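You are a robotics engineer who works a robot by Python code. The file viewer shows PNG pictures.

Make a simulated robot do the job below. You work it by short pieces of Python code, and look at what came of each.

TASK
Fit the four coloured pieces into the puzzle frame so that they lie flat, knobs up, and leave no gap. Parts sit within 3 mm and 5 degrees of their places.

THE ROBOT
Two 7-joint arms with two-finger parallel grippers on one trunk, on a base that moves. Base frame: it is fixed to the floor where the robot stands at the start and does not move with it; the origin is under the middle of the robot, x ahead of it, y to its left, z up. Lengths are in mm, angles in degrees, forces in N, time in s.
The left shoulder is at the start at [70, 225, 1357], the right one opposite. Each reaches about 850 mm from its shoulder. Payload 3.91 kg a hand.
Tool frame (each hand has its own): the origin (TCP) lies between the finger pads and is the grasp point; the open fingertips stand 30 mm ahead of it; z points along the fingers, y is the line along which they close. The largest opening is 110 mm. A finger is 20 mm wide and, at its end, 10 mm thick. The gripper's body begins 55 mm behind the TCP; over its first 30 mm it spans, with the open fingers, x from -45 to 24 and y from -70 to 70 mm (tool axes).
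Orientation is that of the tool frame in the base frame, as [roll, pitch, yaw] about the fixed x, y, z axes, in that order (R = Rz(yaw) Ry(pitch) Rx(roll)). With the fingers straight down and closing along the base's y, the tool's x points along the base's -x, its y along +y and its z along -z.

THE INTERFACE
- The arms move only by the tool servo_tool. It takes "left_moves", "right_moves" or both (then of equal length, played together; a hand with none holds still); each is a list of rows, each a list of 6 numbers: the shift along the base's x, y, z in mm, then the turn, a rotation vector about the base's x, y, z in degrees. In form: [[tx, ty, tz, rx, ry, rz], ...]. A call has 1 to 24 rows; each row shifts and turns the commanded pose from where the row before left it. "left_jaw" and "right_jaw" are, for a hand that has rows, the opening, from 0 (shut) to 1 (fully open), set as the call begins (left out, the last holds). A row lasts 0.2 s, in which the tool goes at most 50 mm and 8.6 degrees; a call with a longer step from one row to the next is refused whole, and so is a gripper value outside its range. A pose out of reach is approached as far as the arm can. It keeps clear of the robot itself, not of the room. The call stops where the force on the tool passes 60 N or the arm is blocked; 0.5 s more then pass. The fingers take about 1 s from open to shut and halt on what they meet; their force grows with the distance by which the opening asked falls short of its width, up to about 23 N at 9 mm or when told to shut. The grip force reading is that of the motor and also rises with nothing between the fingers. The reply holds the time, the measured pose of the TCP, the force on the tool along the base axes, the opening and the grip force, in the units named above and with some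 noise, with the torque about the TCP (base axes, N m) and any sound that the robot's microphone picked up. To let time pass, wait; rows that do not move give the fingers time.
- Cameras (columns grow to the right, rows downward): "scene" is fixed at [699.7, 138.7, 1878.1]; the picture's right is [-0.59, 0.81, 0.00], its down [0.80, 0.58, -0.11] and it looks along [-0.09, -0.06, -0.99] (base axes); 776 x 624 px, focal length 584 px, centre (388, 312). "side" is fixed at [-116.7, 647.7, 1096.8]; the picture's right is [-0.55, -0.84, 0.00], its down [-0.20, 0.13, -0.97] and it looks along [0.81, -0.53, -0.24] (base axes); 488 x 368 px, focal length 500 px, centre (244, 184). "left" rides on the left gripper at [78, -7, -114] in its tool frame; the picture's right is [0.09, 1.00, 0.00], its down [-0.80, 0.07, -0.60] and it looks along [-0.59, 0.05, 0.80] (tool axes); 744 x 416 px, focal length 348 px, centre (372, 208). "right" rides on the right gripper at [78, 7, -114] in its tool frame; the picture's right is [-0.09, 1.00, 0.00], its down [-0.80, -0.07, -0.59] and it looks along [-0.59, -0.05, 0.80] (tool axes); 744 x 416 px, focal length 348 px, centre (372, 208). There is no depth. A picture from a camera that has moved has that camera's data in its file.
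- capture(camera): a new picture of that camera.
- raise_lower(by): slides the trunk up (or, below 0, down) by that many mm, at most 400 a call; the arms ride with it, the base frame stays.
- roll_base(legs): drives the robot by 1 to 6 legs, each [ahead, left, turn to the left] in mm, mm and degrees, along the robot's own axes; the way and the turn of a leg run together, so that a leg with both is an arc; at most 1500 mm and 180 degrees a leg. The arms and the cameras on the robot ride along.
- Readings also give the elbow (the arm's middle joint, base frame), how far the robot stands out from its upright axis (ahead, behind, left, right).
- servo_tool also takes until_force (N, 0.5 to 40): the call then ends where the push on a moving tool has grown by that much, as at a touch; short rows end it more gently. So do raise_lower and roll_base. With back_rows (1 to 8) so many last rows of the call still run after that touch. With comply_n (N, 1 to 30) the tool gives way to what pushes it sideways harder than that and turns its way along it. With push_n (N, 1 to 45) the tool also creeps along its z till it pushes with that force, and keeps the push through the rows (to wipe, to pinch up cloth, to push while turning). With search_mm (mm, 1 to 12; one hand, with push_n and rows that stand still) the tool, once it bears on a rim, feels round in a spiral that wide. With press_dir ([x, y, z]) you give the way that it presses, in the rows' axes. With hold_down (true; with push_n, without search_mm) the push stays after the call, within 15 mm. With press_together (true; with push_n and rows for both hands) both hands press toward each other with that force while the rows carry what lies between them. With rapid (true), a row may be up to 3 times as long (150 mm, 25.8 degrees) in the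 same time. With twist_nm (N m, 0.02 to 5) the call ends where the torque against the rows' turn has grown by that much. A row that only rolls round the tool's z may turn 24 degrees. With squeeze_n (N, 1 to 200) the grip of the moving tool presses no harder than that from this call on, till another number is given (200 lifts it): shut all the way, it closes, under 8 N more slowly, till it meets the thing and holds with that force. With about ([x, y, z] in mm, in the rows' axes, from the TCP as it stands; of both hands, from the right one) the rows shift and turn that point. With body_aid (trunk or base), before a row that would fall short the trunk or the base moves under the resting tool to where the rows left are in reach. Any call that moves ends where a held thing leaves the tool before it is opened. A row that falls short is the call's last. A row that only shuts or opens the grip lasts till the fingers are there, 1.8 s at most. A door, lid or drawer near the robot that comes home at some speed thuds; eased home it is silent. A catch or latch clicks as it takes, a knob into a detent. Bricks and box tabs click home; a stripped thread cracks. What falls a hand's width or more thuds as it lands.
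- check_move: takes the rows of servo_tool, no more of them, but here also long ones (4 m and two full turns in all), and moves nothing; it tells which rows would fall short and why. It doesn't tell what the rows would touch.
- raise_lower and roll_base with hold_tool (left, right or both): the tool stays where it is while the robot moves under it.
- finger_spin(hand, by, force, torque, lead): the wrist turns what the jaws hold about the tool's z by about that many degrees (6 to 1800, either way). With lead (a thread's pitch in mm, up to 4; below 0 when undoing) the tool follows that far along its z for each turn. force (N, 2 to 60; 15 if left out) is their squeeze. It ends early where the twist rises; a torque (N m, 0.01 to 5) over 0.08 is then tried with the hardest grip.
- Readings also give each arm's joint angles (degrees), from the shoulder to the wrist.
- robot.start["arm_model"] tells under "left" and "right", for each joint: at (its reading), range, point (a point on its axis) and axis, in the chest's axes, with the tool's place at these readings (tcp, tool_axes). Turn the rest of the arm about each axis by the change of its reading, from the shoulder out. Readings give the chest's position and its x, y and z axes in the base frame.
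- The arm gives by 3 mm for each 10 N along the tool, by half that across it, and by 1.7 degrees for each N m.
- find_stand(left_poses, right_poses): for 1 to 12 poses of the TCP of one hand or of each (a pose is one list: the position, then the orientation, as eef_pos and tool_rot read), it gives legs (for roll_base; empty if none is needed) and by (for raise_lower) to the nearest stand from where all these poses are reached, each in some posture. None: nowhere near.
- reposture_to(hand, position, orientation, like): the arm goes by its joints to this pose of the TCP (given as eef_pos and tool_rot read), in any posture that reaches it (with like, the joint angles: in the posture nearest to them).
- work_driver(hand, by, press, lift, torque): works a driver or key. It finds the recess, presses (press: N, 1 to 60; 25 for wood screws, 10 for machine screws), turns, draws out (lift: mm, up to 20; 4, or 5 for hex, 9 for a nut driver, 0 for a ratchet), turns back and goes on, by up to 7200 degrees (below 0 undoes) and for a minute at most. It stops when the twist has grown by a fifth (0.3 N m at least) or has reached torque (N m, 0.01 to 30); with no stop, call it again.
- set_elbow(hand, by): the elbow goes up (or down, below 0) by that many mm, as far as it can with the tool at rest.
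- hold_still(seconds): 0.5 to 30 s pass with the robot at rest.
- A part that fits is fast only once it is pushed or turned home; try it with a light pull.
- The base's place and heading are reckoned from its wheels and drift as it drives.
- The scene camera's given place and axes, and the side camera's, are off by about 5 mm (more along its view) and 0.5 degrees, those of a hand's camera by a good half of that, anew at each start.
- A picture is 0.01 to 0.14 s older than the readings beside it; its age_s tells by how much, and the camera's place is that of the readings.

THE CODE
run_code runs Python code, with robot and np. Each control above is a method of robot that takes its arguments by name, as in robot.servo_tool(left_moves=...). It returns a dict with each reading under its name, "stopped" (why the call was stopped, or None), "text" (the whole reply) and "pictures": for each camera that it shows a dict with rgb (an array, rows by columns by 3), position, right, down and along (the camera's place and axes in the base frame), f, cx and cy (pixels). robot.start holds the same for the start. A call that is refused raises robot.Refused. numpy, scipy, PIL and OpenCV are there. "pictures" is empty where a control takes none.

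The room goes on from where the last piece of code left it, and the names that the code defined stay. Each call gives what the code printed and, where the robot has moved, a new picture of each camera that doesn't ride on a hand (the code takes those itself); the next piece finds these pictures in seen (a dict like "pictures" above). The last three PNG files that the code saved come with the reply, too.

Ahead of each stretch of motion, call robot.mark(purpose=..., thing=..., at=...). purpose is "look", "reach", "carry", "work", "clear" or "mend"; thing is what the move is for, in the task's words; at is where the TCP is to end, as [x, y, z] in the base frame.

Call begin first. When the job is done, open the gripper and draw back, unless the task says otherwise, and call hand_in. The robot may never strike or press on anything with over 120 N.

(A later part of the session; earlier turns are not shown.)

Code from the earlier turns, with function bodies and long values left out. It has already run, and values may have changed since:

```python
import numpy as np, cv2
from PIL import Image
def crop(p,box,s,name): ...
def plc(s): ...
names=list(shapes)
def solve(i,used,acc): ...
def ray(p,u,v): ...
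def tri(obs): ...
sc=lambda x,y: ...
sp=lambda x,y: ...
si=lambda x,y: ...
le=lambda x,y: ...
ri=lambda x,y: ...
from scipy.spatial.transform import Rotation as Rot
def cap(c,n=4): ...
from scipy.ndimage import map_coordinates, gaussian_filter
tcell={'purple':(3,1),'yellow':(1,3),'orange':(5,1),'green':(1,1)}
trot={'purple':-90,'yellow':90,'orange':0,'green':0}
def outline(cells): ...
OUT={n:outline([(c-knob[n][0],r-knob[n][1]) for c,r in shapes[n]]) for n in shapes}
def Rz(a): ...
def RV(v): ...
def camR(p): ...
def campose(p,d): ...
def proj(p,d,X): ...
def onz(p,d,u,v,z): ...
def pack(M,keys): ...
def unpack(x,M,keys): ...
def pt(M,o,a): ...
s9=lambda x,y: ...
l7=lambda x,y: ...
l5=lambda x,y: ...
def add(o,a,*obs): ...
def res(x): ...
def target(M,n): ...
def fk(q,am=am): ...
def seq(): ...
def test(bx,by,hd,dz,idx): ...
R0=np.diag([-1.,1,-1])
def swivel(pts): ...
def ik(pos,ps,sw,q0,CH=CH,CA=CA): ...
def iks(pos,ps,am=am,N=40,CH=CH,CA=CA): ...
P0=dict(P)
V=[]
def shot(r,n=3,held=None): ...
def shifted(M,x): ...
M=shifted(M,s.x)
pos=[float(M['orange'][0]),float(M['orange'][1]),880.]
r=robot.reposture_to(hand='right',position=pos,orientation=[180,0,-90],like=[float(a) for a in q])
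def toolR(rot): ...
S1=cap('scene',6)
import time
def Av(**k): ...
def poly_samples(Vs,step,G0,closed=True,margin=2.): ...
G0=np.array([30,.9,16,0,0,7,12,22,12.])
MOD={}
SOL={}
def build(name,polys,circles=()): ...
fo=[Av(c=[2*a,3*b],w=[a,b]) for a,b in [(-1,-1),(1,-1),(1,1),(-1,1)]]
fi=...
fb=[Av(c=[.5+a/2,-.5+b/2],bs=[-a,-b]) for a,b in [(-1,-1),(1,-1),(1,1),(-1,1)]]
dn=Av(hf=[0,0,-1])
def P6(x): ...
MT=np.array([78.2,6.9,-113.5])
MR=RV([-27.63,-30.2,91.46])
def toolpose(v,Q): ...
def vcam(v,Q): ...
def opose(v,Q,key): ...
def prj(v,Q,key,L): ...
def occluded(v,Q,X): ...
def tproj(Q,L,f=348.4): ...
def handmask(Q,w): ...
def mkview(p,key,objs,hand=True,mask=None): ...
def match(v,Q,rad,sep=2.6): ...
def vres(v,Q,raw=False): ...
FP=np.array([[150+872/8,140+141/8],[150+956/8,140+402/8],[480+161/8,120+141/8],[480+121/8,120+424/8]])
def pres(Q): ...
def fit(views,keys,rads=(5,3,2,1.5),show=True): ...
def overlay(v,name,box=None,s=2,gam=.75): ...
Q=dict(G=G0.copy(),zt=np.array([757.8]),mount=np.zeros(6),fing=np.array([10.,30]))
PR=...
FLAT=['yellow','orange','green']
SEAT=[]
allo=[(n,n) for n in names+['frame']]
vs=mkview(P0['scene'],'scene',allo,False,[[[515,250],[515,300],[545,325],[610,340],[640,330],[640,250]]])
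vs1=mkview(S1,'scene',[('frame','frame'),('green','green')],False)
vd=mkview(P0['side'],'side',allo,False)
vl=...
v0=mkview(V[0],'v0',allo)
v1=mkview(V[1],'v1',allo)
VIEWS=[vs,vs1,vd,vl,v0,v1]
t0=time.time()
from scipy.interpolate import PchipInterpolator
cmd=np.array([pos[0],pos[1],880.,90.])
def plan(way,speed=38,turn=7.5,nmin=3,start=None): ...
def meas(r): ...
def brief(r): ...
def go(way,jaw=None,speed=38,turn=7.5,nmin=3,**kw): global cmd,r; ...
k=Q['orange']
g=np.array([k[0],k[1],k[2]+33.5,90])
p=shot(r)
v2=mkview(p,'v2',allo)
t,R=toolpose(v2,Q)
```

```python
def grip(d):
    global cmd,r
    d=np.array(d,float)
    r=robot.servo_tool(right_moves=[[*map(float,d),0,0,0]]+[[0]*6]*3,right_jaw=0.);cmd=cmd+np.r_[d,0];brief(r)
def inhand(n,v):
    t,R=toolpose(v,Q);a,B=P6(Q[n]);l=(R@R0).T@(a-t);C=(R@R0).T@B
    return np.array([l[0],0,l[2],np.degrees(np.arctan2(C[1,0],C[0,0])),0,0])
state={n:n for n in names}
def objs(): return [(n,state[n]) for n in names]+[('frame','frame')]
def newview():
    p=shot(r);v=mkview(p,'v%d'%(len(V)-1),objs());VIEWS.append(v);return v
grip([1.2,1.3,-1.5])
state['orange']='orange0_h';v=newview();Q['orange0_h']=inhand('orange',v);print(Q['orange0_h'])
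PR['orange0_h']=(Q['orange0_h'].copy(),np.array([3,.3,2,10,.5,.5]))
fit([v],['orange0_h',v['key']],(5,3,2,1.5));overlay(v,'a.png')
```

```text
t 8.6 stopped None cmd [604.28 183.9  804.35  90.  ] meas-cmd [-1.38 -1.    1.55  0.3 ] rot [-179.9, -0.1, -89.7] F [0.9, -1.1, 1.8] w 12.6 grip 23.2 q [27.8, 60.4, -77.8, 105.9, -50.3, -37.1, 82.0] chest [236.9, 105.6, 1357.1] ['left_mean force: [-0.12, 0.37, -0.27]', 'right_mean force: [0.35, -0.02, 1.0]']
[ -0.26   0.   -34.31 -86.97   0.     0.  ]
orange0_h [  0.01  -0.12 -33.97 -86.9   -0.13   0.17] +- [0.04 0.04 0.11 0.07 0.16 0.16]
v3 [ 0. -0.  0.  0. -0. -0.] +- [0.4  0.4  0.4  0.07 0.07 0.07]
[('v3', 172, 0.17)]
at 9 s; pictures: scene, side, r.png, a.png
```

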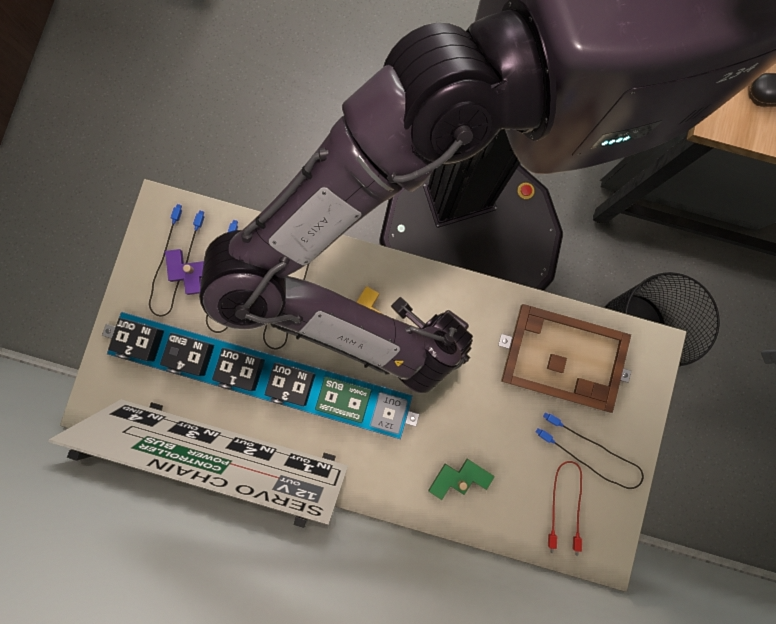

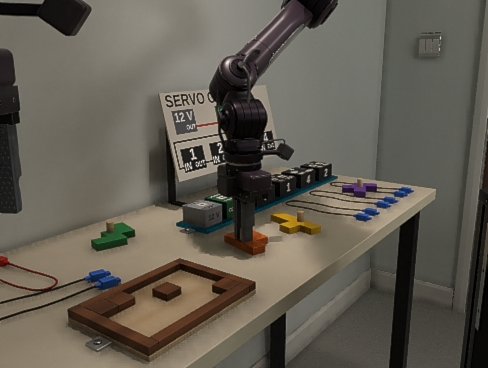

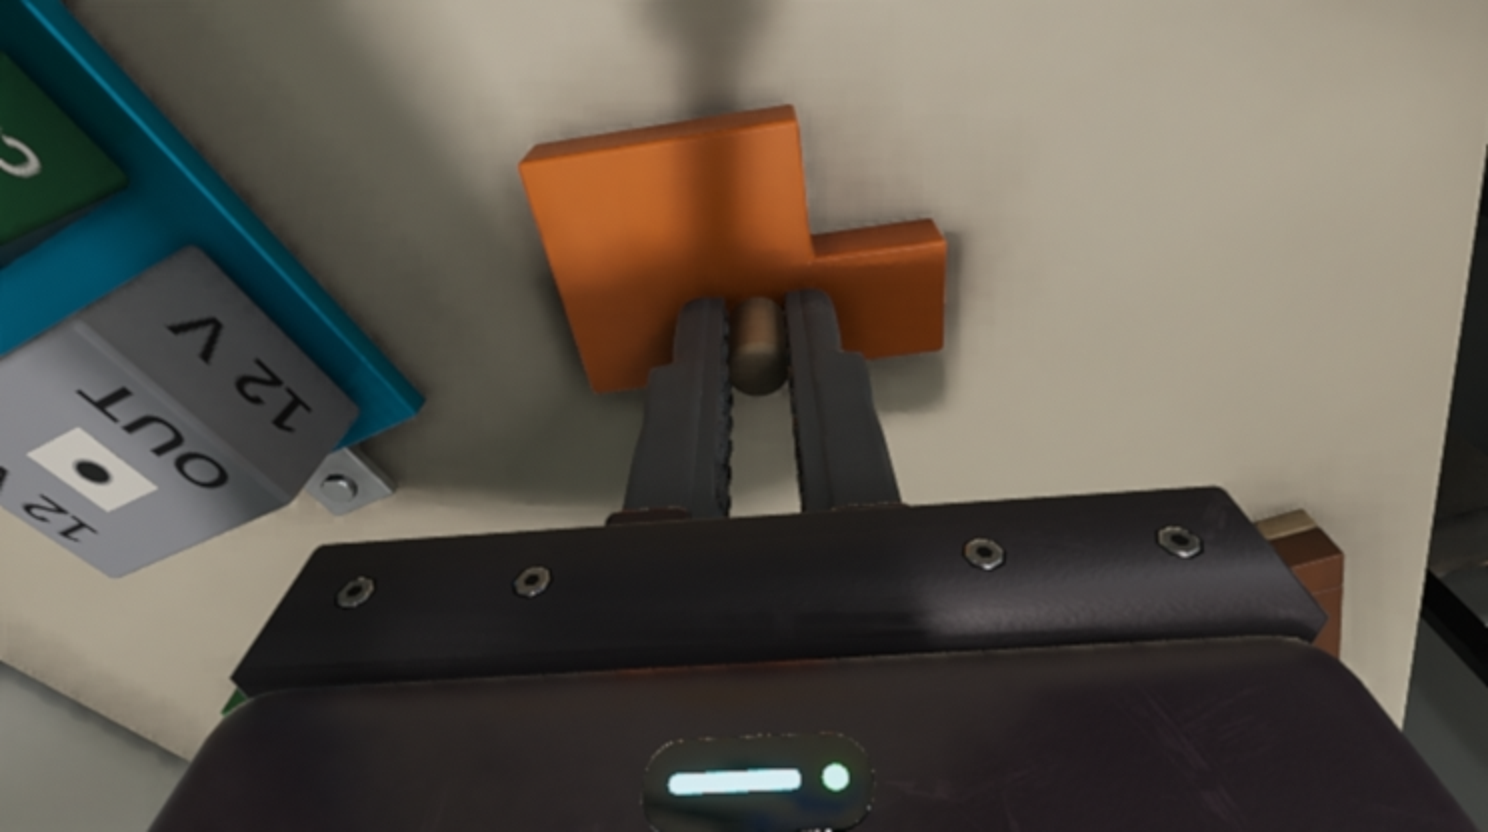

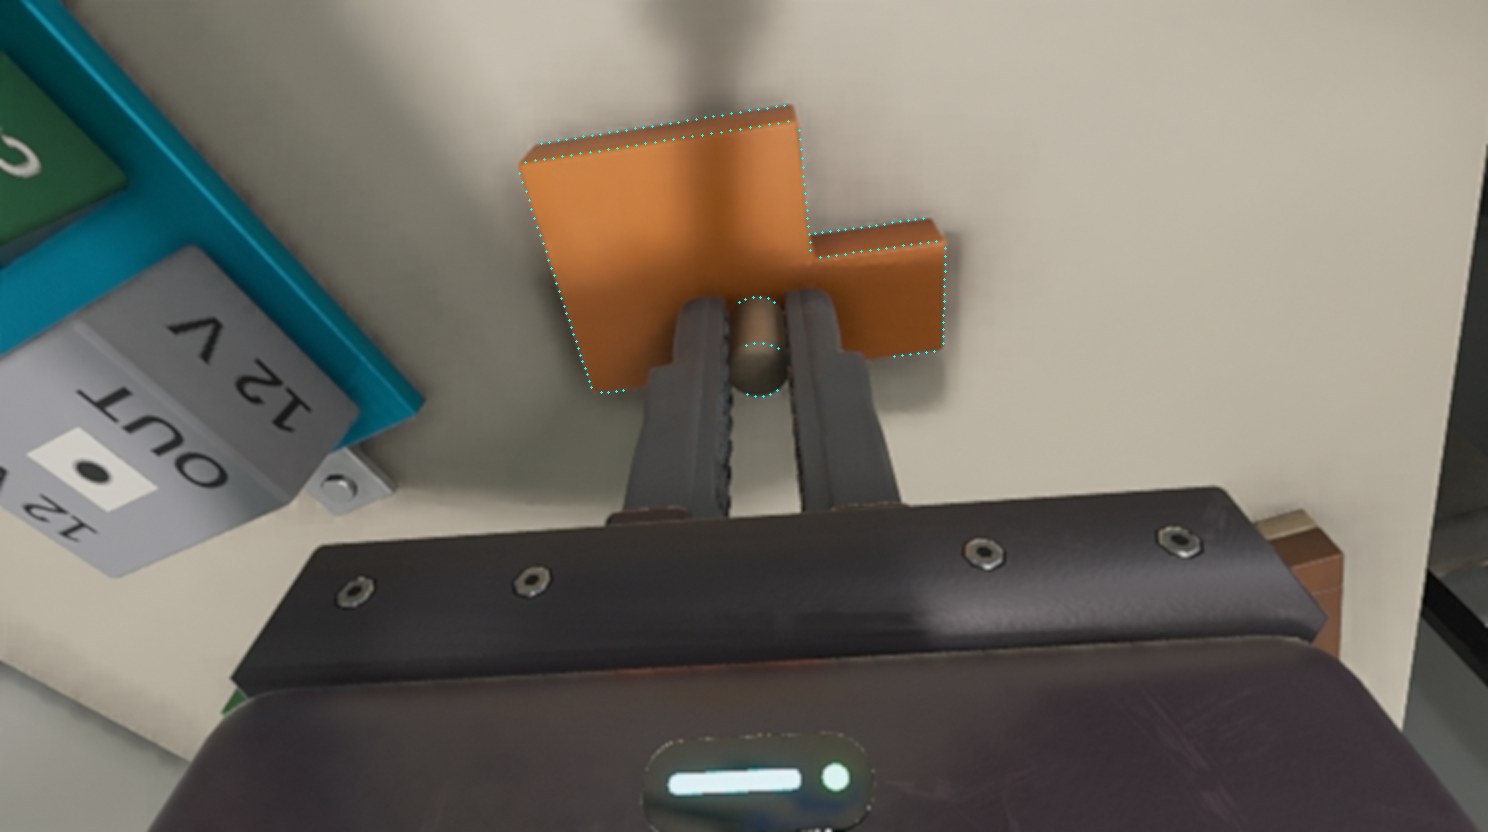

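```python
def yawof(R): return np.degrees(np.arctan2(R[1,0],R[0,0]))
def wrap(a): return (a+180)%360-180
def sync(v):
    global cmd
    t,R=toolpose(v,Q);cmd=np.r_[t,cmd[3]+wrap(yawof(R@R0)-cmd[3])]
def tgt(n,bias=(0,0)):
    c,rw=tcell[n];f=Q['frame'];q=Rz(f[3])@np.array([(rw-1.5)*Q['G'][0]+bias[0],(c-2.5)*Q['G'][0]+bias[1],0])
    return np.array([f[0]+q[0],f[1]+q[1],f[2]-Q['G'][8]+Q['G'][6],f[3]+trot[n]])
def tcp_for(n,hk,bias=(0,0)):
    T=tgt(n,bias);h=Q[hk];ps=cmd[3]+wrap(T[3]-h[3]-cmd[3]);return np.r_[T[:3]-Rz(ps)@h[:3],ps]
def relerr(n,v,key=None):
    t,R=opose(v,Q,key or dict(v['objs'])[n]);T=tgt(n);F=Rz(Q['frame'][3])
    b=t+R@[0,0,-Q['G'][6]]+[0,0,Q['G'][6]]
    e=F.T@(b-T[:3]);print(n,'off (row,col,z)',e,'yaw',round(wrap(yawof(R)-T[3]),2),'tilt',np.degrees(F.T@R[:,2])[:2]);return np.r_[b-T[:3],wrap(yawof(R)-T[3])]
sync(v);T=tcp_for('orange','orange0_h');print(cmd,T)
def arc(a,b,zc,f0=.04,f1=.97,mid=None):
    d=b-a;W=[]
    for f,z in [(0.005,a[2]+.5*(zc-a[2])),(.12,zc-2),(.5,zc+3),(.88,zc-2),(.995,b[2]+.4*(zc-b[2]))]:
        w=a+d*f;w[2]=z
        if mid is not None: w[:2]+=np.array(mid)*4*f*(1-f)
        W.append(w)
    return W+[b]
way=arc(cmd,T+[0,0,19,0],862)
print(np.array(plan(way))[:,[0,1,2,5]]);ck=robot.check_move(right_moves=plan(way))['text'];print(ck)
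if 'short' not in ck.replace('no row','') or 'would fall short:' not in ck:
    robot.mark(purpose='carry',thing='orange piece',at=[float(a) for a in T[:3]])
    go(way)
    Q['orange1_h']=Q['orange0_h'].copy();PR['orange1_h']=(Q['orange0_h'].copy(),np.array([1,.2,.5,5,.3,2]));state['orange']='orange1_h'
    v=newview();fit([v],['orange1_h',v['key'],'frame'],(6,4,2),False);fit(VIEWS,list(Q),(3,2,1.5));overlay(v,'a.png');relerr('orange',v)
```

```text
[602.64 182.84 805.91  90.24] [428.44 463.38 813.76 107.49]
[[ -0.38   0.62  19.27   0.04]
 [ -9.38  15.11  27.05   0.93]
 [-18.4   29.63   8.97   1.82]
 [-18.44  29.7    2.14   1.83]
 [-19.36  31.17   1.23   1.92]
 [-19.28  31.05   0.43   1.91]
 [-18.95  30.52  -0.3    1.88]
 [-19.06  30.69  -1.09   1.89]
 [-18.76  30.21  -1.95   1.86]
 [-19.15  30.84  -4.36   1.9 ]
 [-12.08  19.46 -12.45   1.2 ]
 [ -0.95   1.54 -12.1    0.09]]
every row is in reach
t 11.5 stopped None cmd [428.44 463.38 832.76 107.49] meas-cmd [-0.34  2.42 -1.76 -0.29] rot [-179.8, 0.1, -72.8] F [-0.2, -0.8, 0.2] w 12.6 grip 22.5 q [57.8, -0.2, -97.1, 62.9, -68.1, -25.6, 96.7] chest [235.1, 107.9, 1355.6] []
G [30.04  0.61 16.12  0.47  0.22  6.78 13.87 21.03 10.96] +- [0.04 0.03 0.08 0.07 0.04 0.04 0.09 0.1  0.07]
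zt [757.31] +- [0.47]
mount [ 3.12 -3.37 -0.27 -0.2   0.09  0.08] +- [0.25 0.24 0.39 0.06 0.07 0.08]
fing [ 9.18 30.2 ] +- [0.13 0.38]
purple [ 761.58 -276.42  770.55   45.27    0.08   -1.42] +- [0.88 1.01 0.64 0.39 0.37 0.55]
yellow [626.63  31.3  771.18   5.89   0.    -0.  ] +- [0.43 0.43 0.46 0.16 0.02 0.02]
orange [603.03 182.6  771.2    3.41  -0.     0.  ] +- [0.27 0.29 0.45 0.09 0.02 0.02]
green [774.92 376.07 771.18   4.11   0.    -0.  ] +- [0.43 0.45 0.46 0.2  0.02 0.02]
frame [467.97 398.63 776.58  20.73  -0.    -0.  ] +- [0.27 0.34 0.46 0.07 0.02 0.02]
scene [-1.82  3.88 -0.25  0.23  0.1   0.7 ] +- [2.81 2.65 1.45 0.13 0.14 0.07]
side [-5.83  6.67 -1.48  0.15  0.02  0.31] +- [1.11 1.04 0.99 0.03 0.05 0.08]
left [-6.54  2.31  0.99  0.18  0.    0.53] +- [0.52 0.46 0.53 0.05 0.07 0.07]
v0 [-0.9   0.15  0.29 -0.06  0.05 -0.01] +- [0.29 0.27 0.26 0.06 0.06 0.05]
v1 [ 0.17 -0.04 -0.32  0.04  0.02 -0.02] +- [0.26 0.27 0.25 0.06 0.06 0.06]
v2 [-0.2   0.09  0.42  0.01  0.02  0.04] +- [0.26 0.27 0.25 0.07 0.07 0.06]
v3 [ 0.13  0.05 -0.09 -0.   -0.01 -0.01] +- [0.34 0.39 0.37 0.07 0.07 0.07]
orange0_h [  0.04  -0.14 -34.29 -86.77  -0.11   0.18] +- [0.2  0.1  0.39 0.1  0.18 0.17]
orange1_h [ -0.17  -0.08 -33.78 -86.62  -0.07   0.12] +- [0.2  0.1  0.38 0.1  0.16 0.2 ]
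v4 [ 0.81 -0.22 -0.29  0.01 -0.01  0.01] +- [0.31 0.31 0.24 0.06 0.06 0.05]
[('scene', 628, 0.15), ('scene', 449, 0.13), ('side', 1732, 0.15), ('left', 1014, 0.17), ('v0', 565, 0.15), ('v1', 257, 0.19), ('v2', 174, 0.27), ('v3', 173, 0.15), ('v4', 402, 0.17)]
orange off (row,col,z) [ 2.62  0.47 18.24] yaw -0.13 tilt [-0.23  0.05]
at 11 s; pictures: scene, side, r.png, a.png
```

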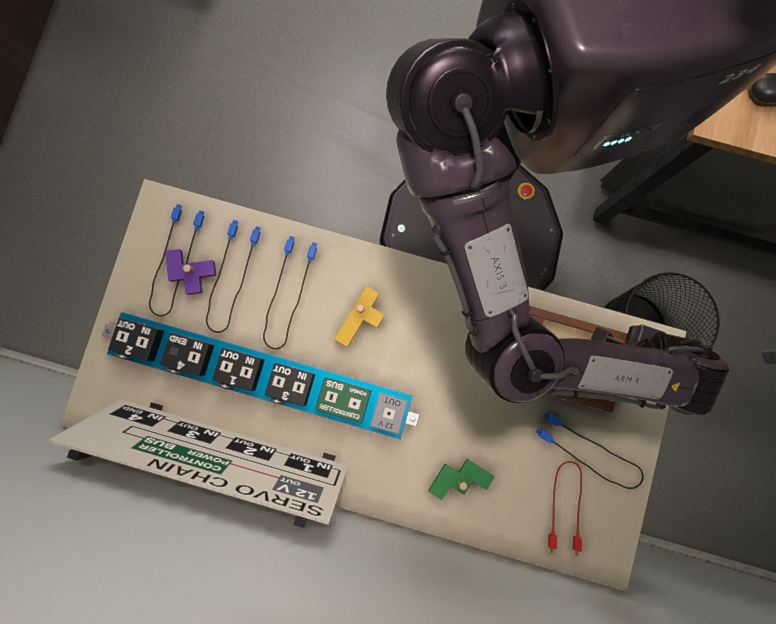

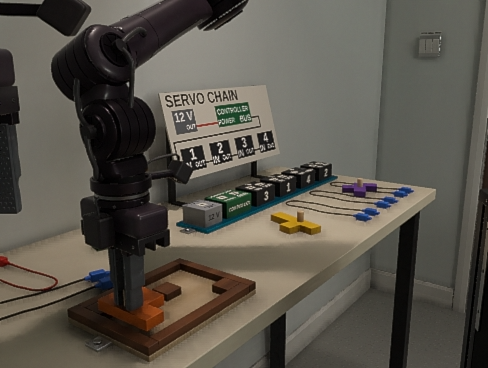

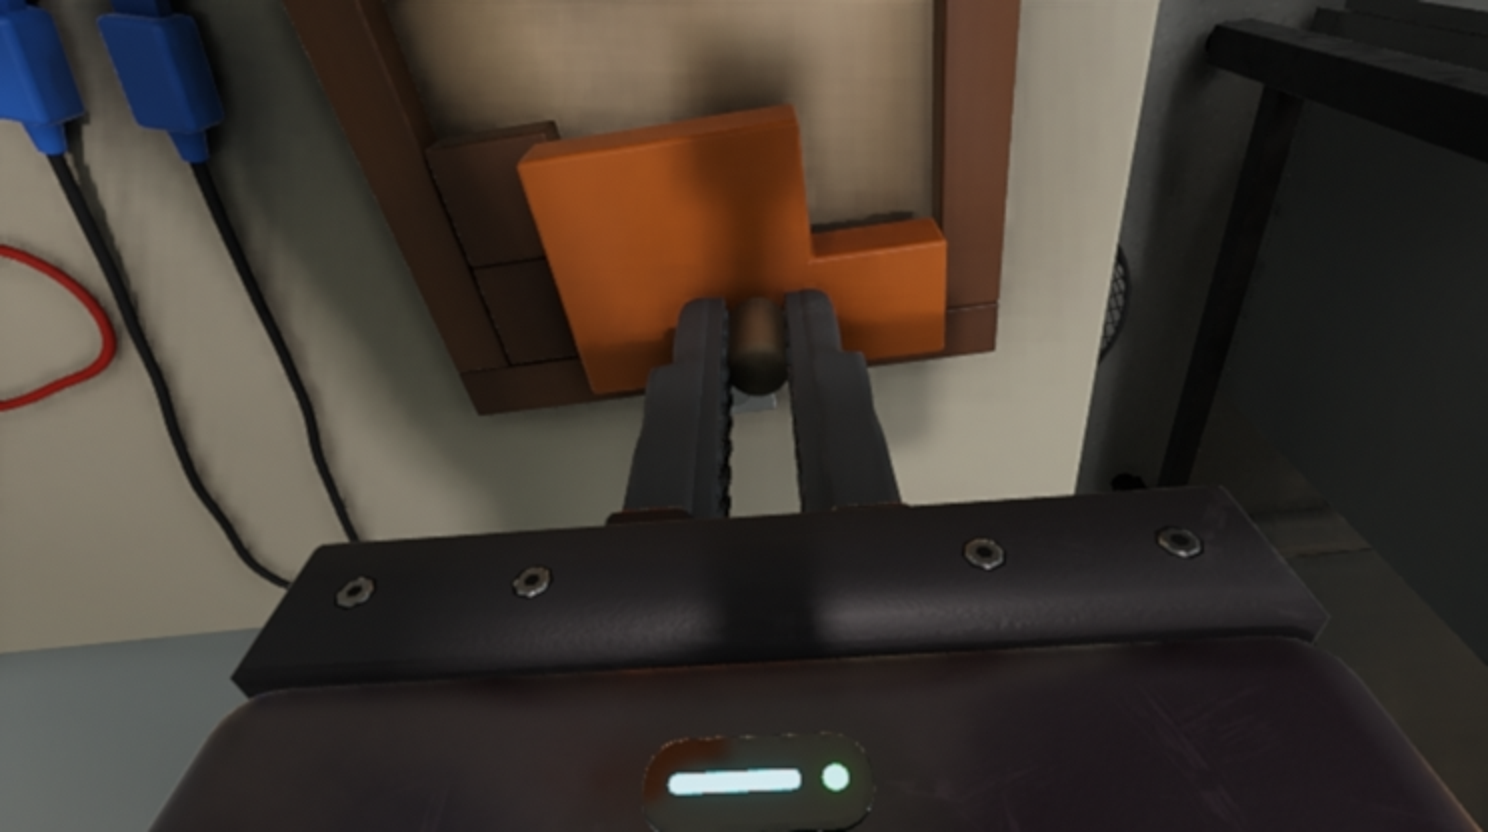

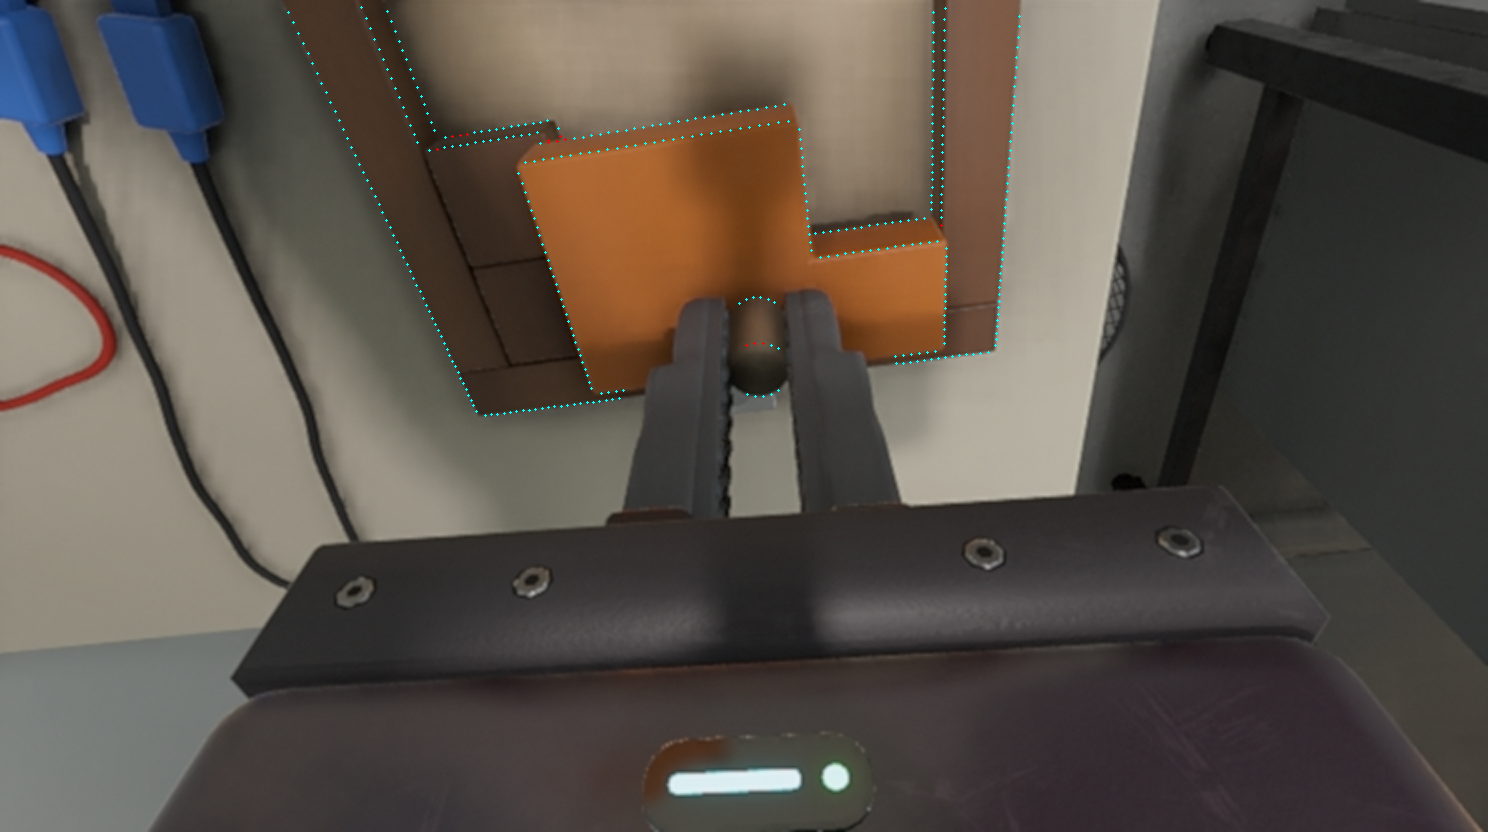

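```python
def held_view(n,rads=(4,2,1.5)):
    old=state[n];k='%s%d_h'%(n,len(V));Q[k]=Q[old].copy();PR[k]=(Q[old].copy(),np.array([1,.2,.5,5,.3,2]));state[n]=k
    v=newview();PR[v['key']]=(np.zeros(6),np.array([.7]*3+[.08]*3));fit([v],[k,v['key']],rads);overlay(v,'a.png');return v
def step(d,n=3,jaw=None,**kw):
    global r,cmd
    d=np.array(d,float);rows=[[float(d[0]/n),float(d[1]/n),float(d[2]/n),0.,0.,float(d[3]/n)]]*n
    r=robot.servo_tool(right_moves=rows,**kw);cmd=cmd+d;brief(r)
e=relerr('orange',v);sync(v)
step([-e[0],-e[1],13.5-e[2],-e[3]],2)
v=held_view('orange');e=relerr('orange',v)
```

```text
orange off (row,col,z) [ 2.62  0.47 18.24] yaw -0.13 tilt [-0.23  0.05]
t 13.0 stopped None cmd [427.07 463.6  826.77 107.35] meas-cmd [ 2.03  0.6   0.03 -0.15] rot [-179.8, 0.1, -72.8] F [-0.3, -0.1, -0.2] w 12.6 grip 23.3 q [57.4, -0.3, -97.4, 62.4, -67.5, -25.7, 96.3] chest [234.7, 108.3, 1355.5] []
orange5_h [ -0.15  -0.09 -33.8  -86.62  -0.05   0.21] +- [0.05 0.04 0.11 0.07 0.16 0.18]
v5 [-0.27 -0.85 -0.39  0.01  0.02  0.03] +- [0.09 0.1  0.07 0.06 0.06 0.04]
[('v5', 400, 0.17)]
orange off (row,col,z) [ 1.22 -0.13 13.79] yaw -0.17 tilt [-0.22  0.2 ]
at 13 s; pictures: scene, side, r.png, a.png
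```

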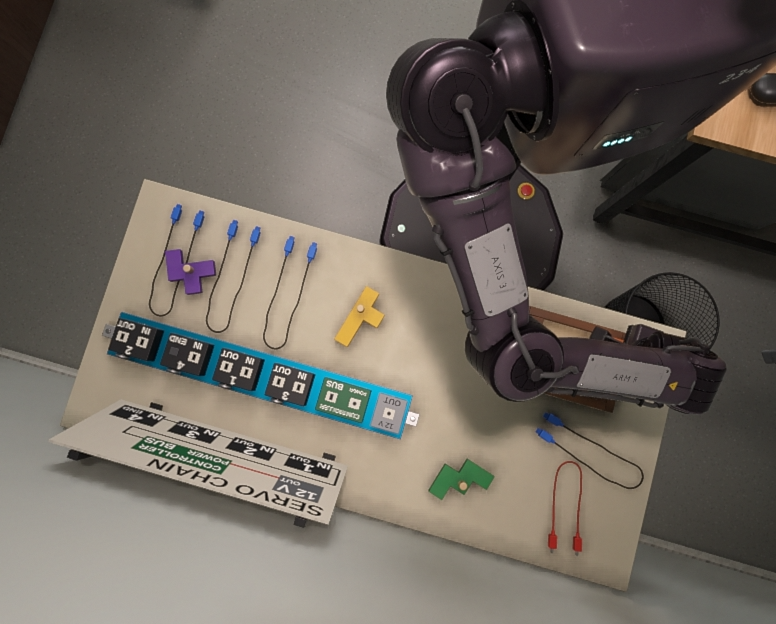

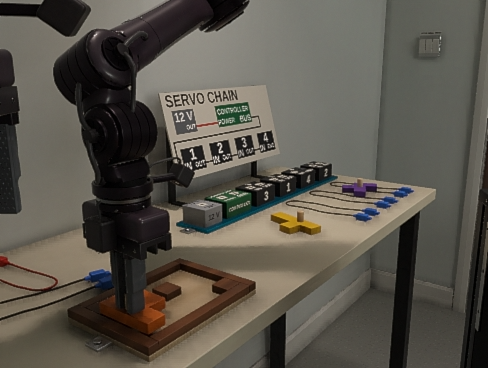

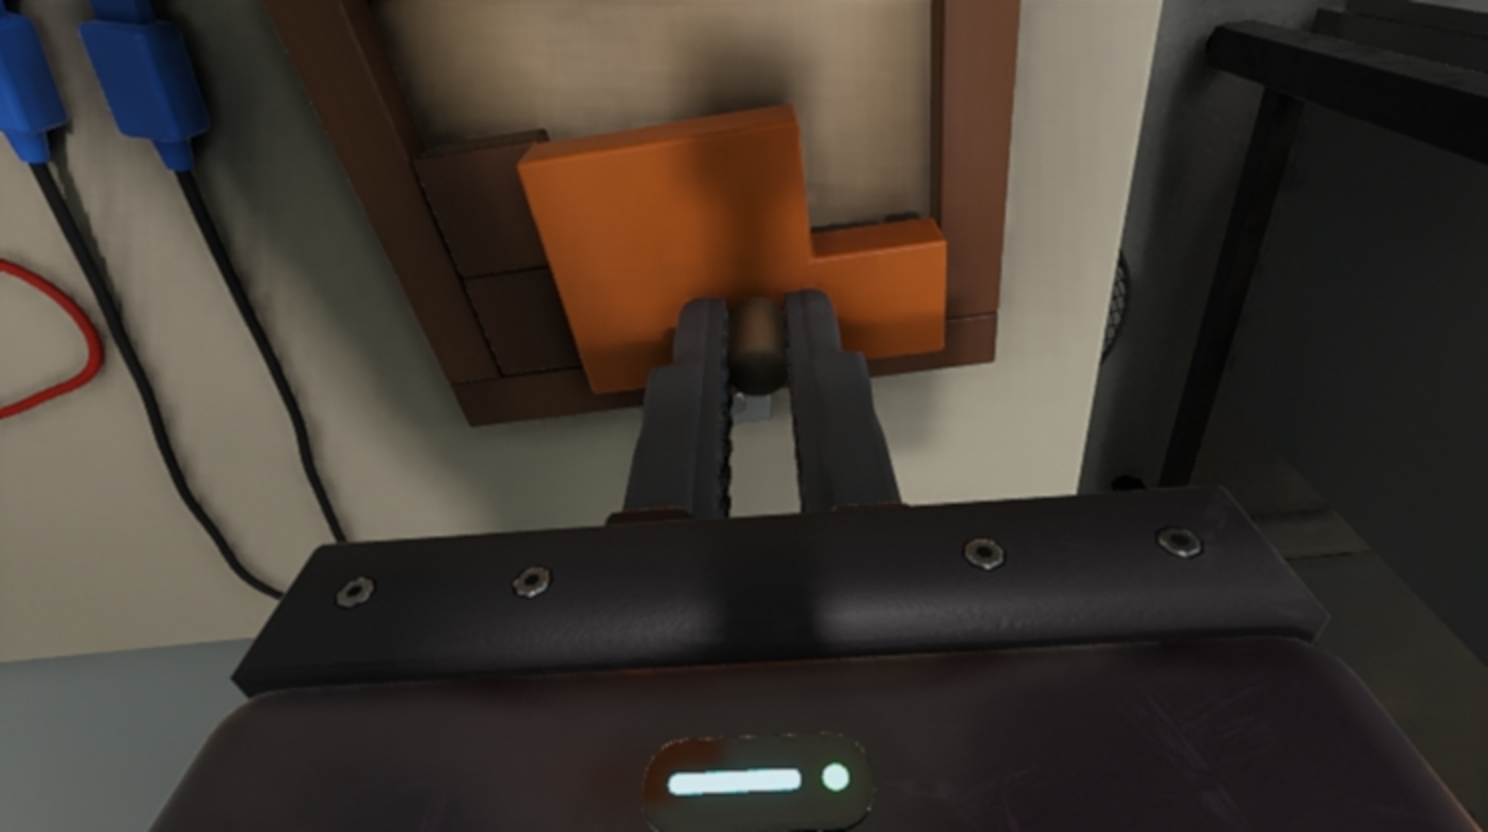

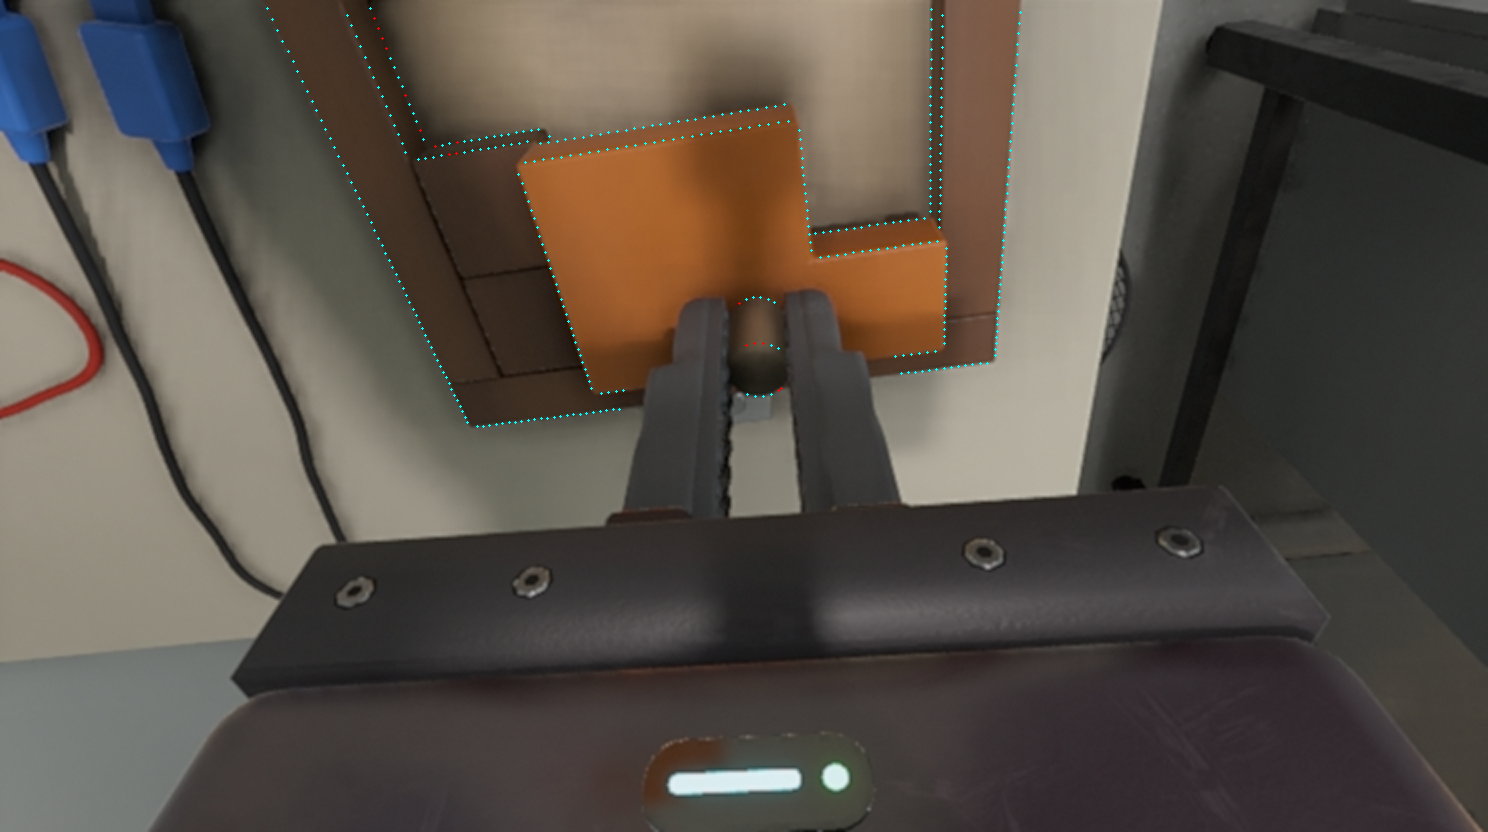

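```python
def insert(e,bias=(0,0),f=5):
    global r,cmd
    b=Rz(Q['frame'][3])@[bias[0],bias[1],0]
    rows=[[float(b[0]-e[0]),float(b[1]-e[1]),-.5,0,0,float(-e[3])],[0,0,-1.5,0,0,0]]
    rest=e[2]-2+1.2;n=5
    rows+=[[0,0,float(-rest/n),0,0,0]]*n
    r=robot.servo_tool(right_moves=rows,until_force=f);cmd=cmd+np.array(rows).sum(0)[[0,1,2,5]];brief(r)
sync(v);insert(e,(-.1,.1))
v=held_view('orange');e=relerr('orange',v)
```

```text
t 14.8 stopped None cmd [426.91 463.7  812.09 107.35] meas-cmd [ 0.49 -0.5   0.11  0.35] rot [-179.8, 0.0, -72.3] F [1.4, -1.0, 2.7] w 12.6 grip 23.3 q [56.2, -1.2, -98.3, 60.0, -65.5, -25.6, 94.3] chest [234.7, 107.9, 1355.6] []
orange6_h [ -0.01  -0.1  -34.07 -86.66   0.06   0.24] +- [0.06 0.05 0.19 0.07 0.19 0.18]
v6 [ 0.38 -0.34  0.66  0.04  0.03 -0.  ] +- [0.07 0.08 0.06 0.06 0.06 0.04]
[('v6', 370, 0.17)]
orange off (row,col,z) [-0.6  -0.99  0.2 ] yaw 0.31 tilt [-0.07  0.28]
at 15 s; pictures: scene, side, r.png, a.png
```

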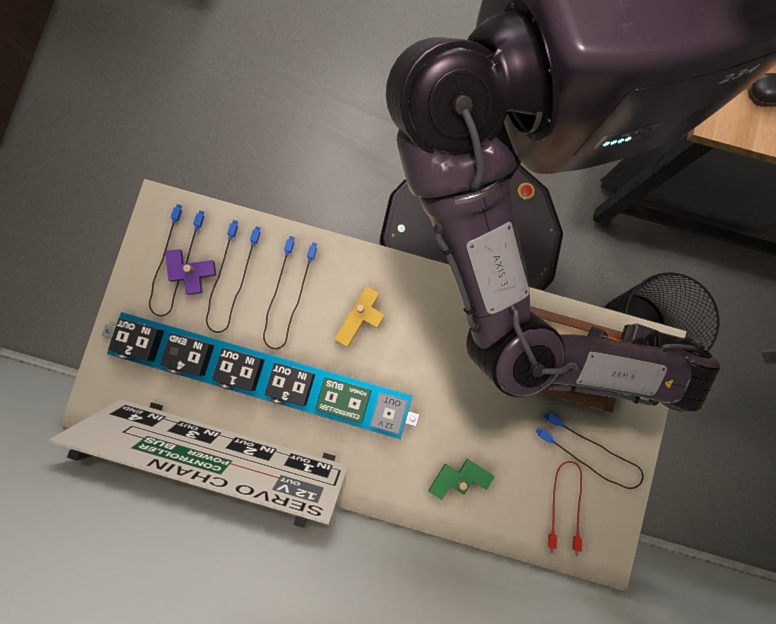

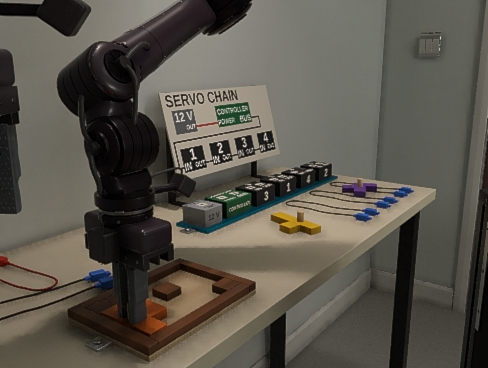

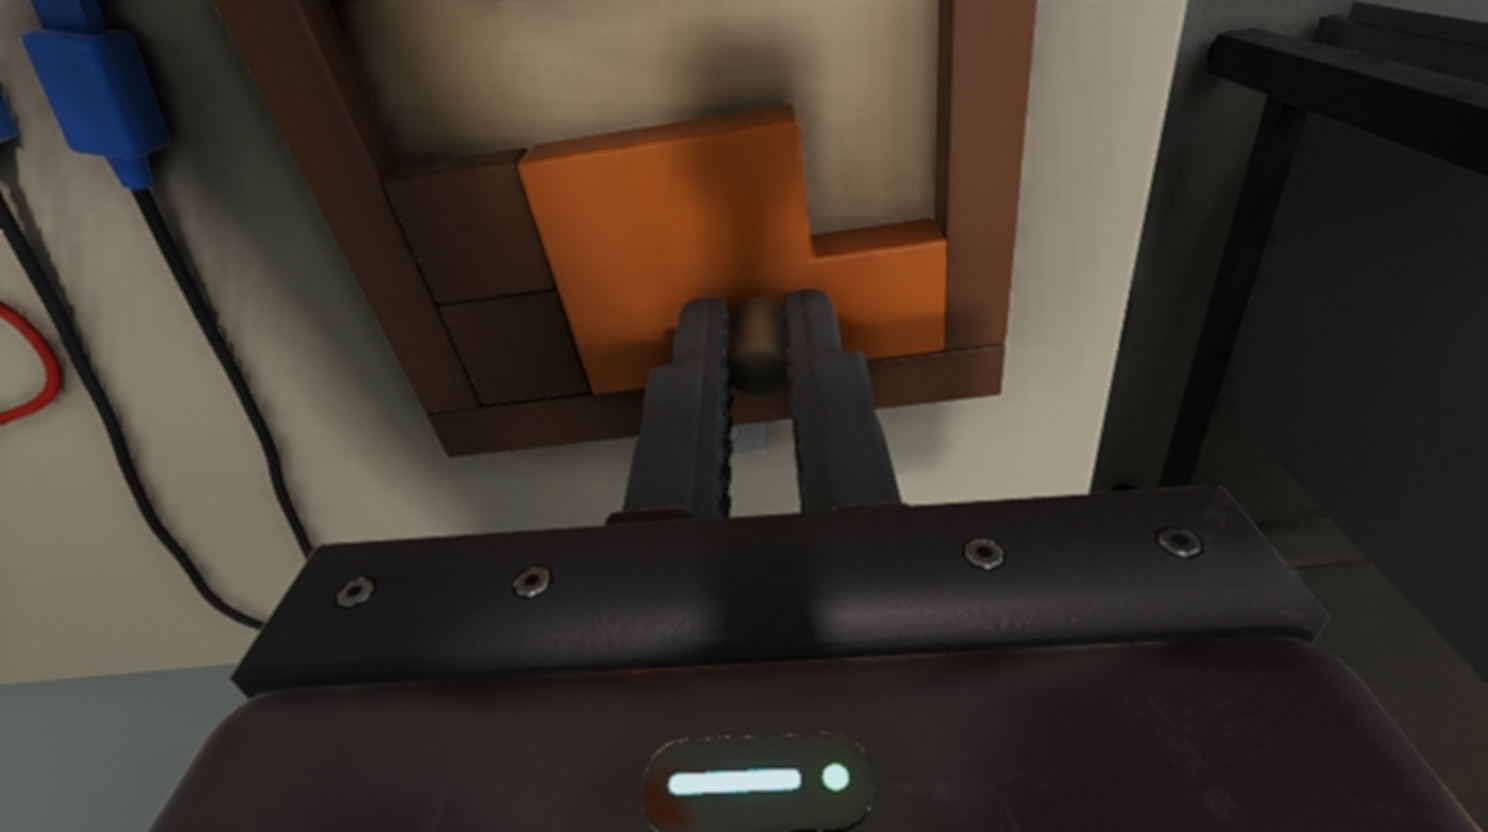

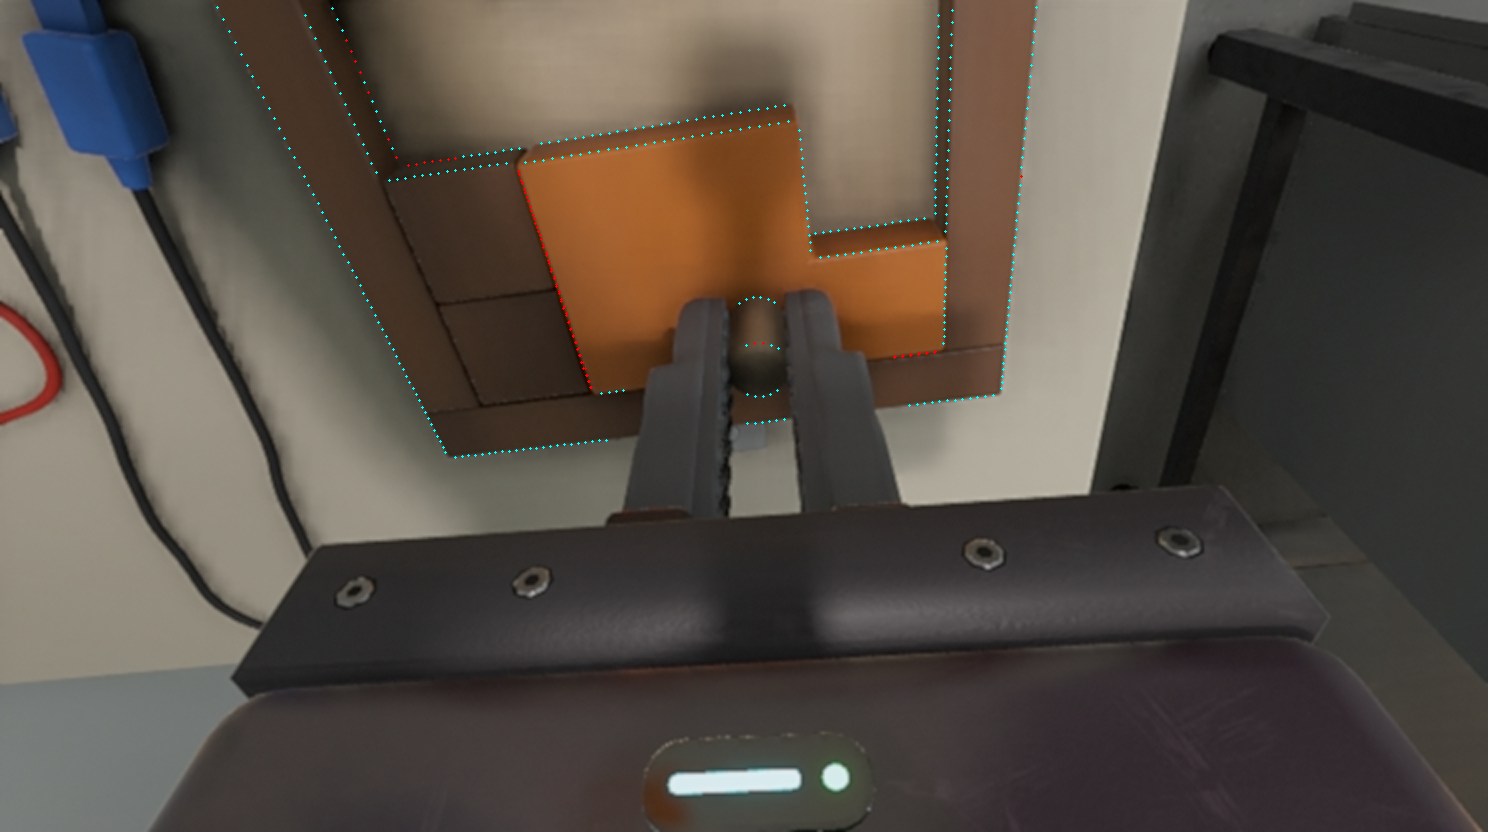

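```python
sync(v)
d=Rz(Q['frame'][3])@[.6,2.2,0]
step([d[0],d[1],.3,-.15],2)
v=held_view('orange');e=relerr('orange',v)
```

```text
t 15.5 stopped None cmd [426.69 464.71 814.06 107.55] meas-cmd [ 0.51 -0.11 -1.86  0.15] rot [-179.8, -0.2, -72.3] F [1.4, -3.4, 6.8] w 12.6 grip 23.2 q [56.2, -1.8, -98.3, 58.9, -65.7, -25.3, 93.9] chest [234.9, 107.6, 1356.6] []
orange7_h [ -0.    -0.1  -34.08 -86.64   0.07   0.23] +- [0.05 0.04 0.14 0.07 0.17 0.17]
v7 [-0.68 -0.4   0.74  0.05  0.03  0.01] +- [0.07 0.08 0.06 0.06 0.06 0.04]
[('v7', 383, 0.16)]
orange off (row,col,z) [-0.59  0.33  0.25] yaw 0.33 tilt [-0.05  0.44]
at 15 s; pictures: scene, side, r.png, a.png
```

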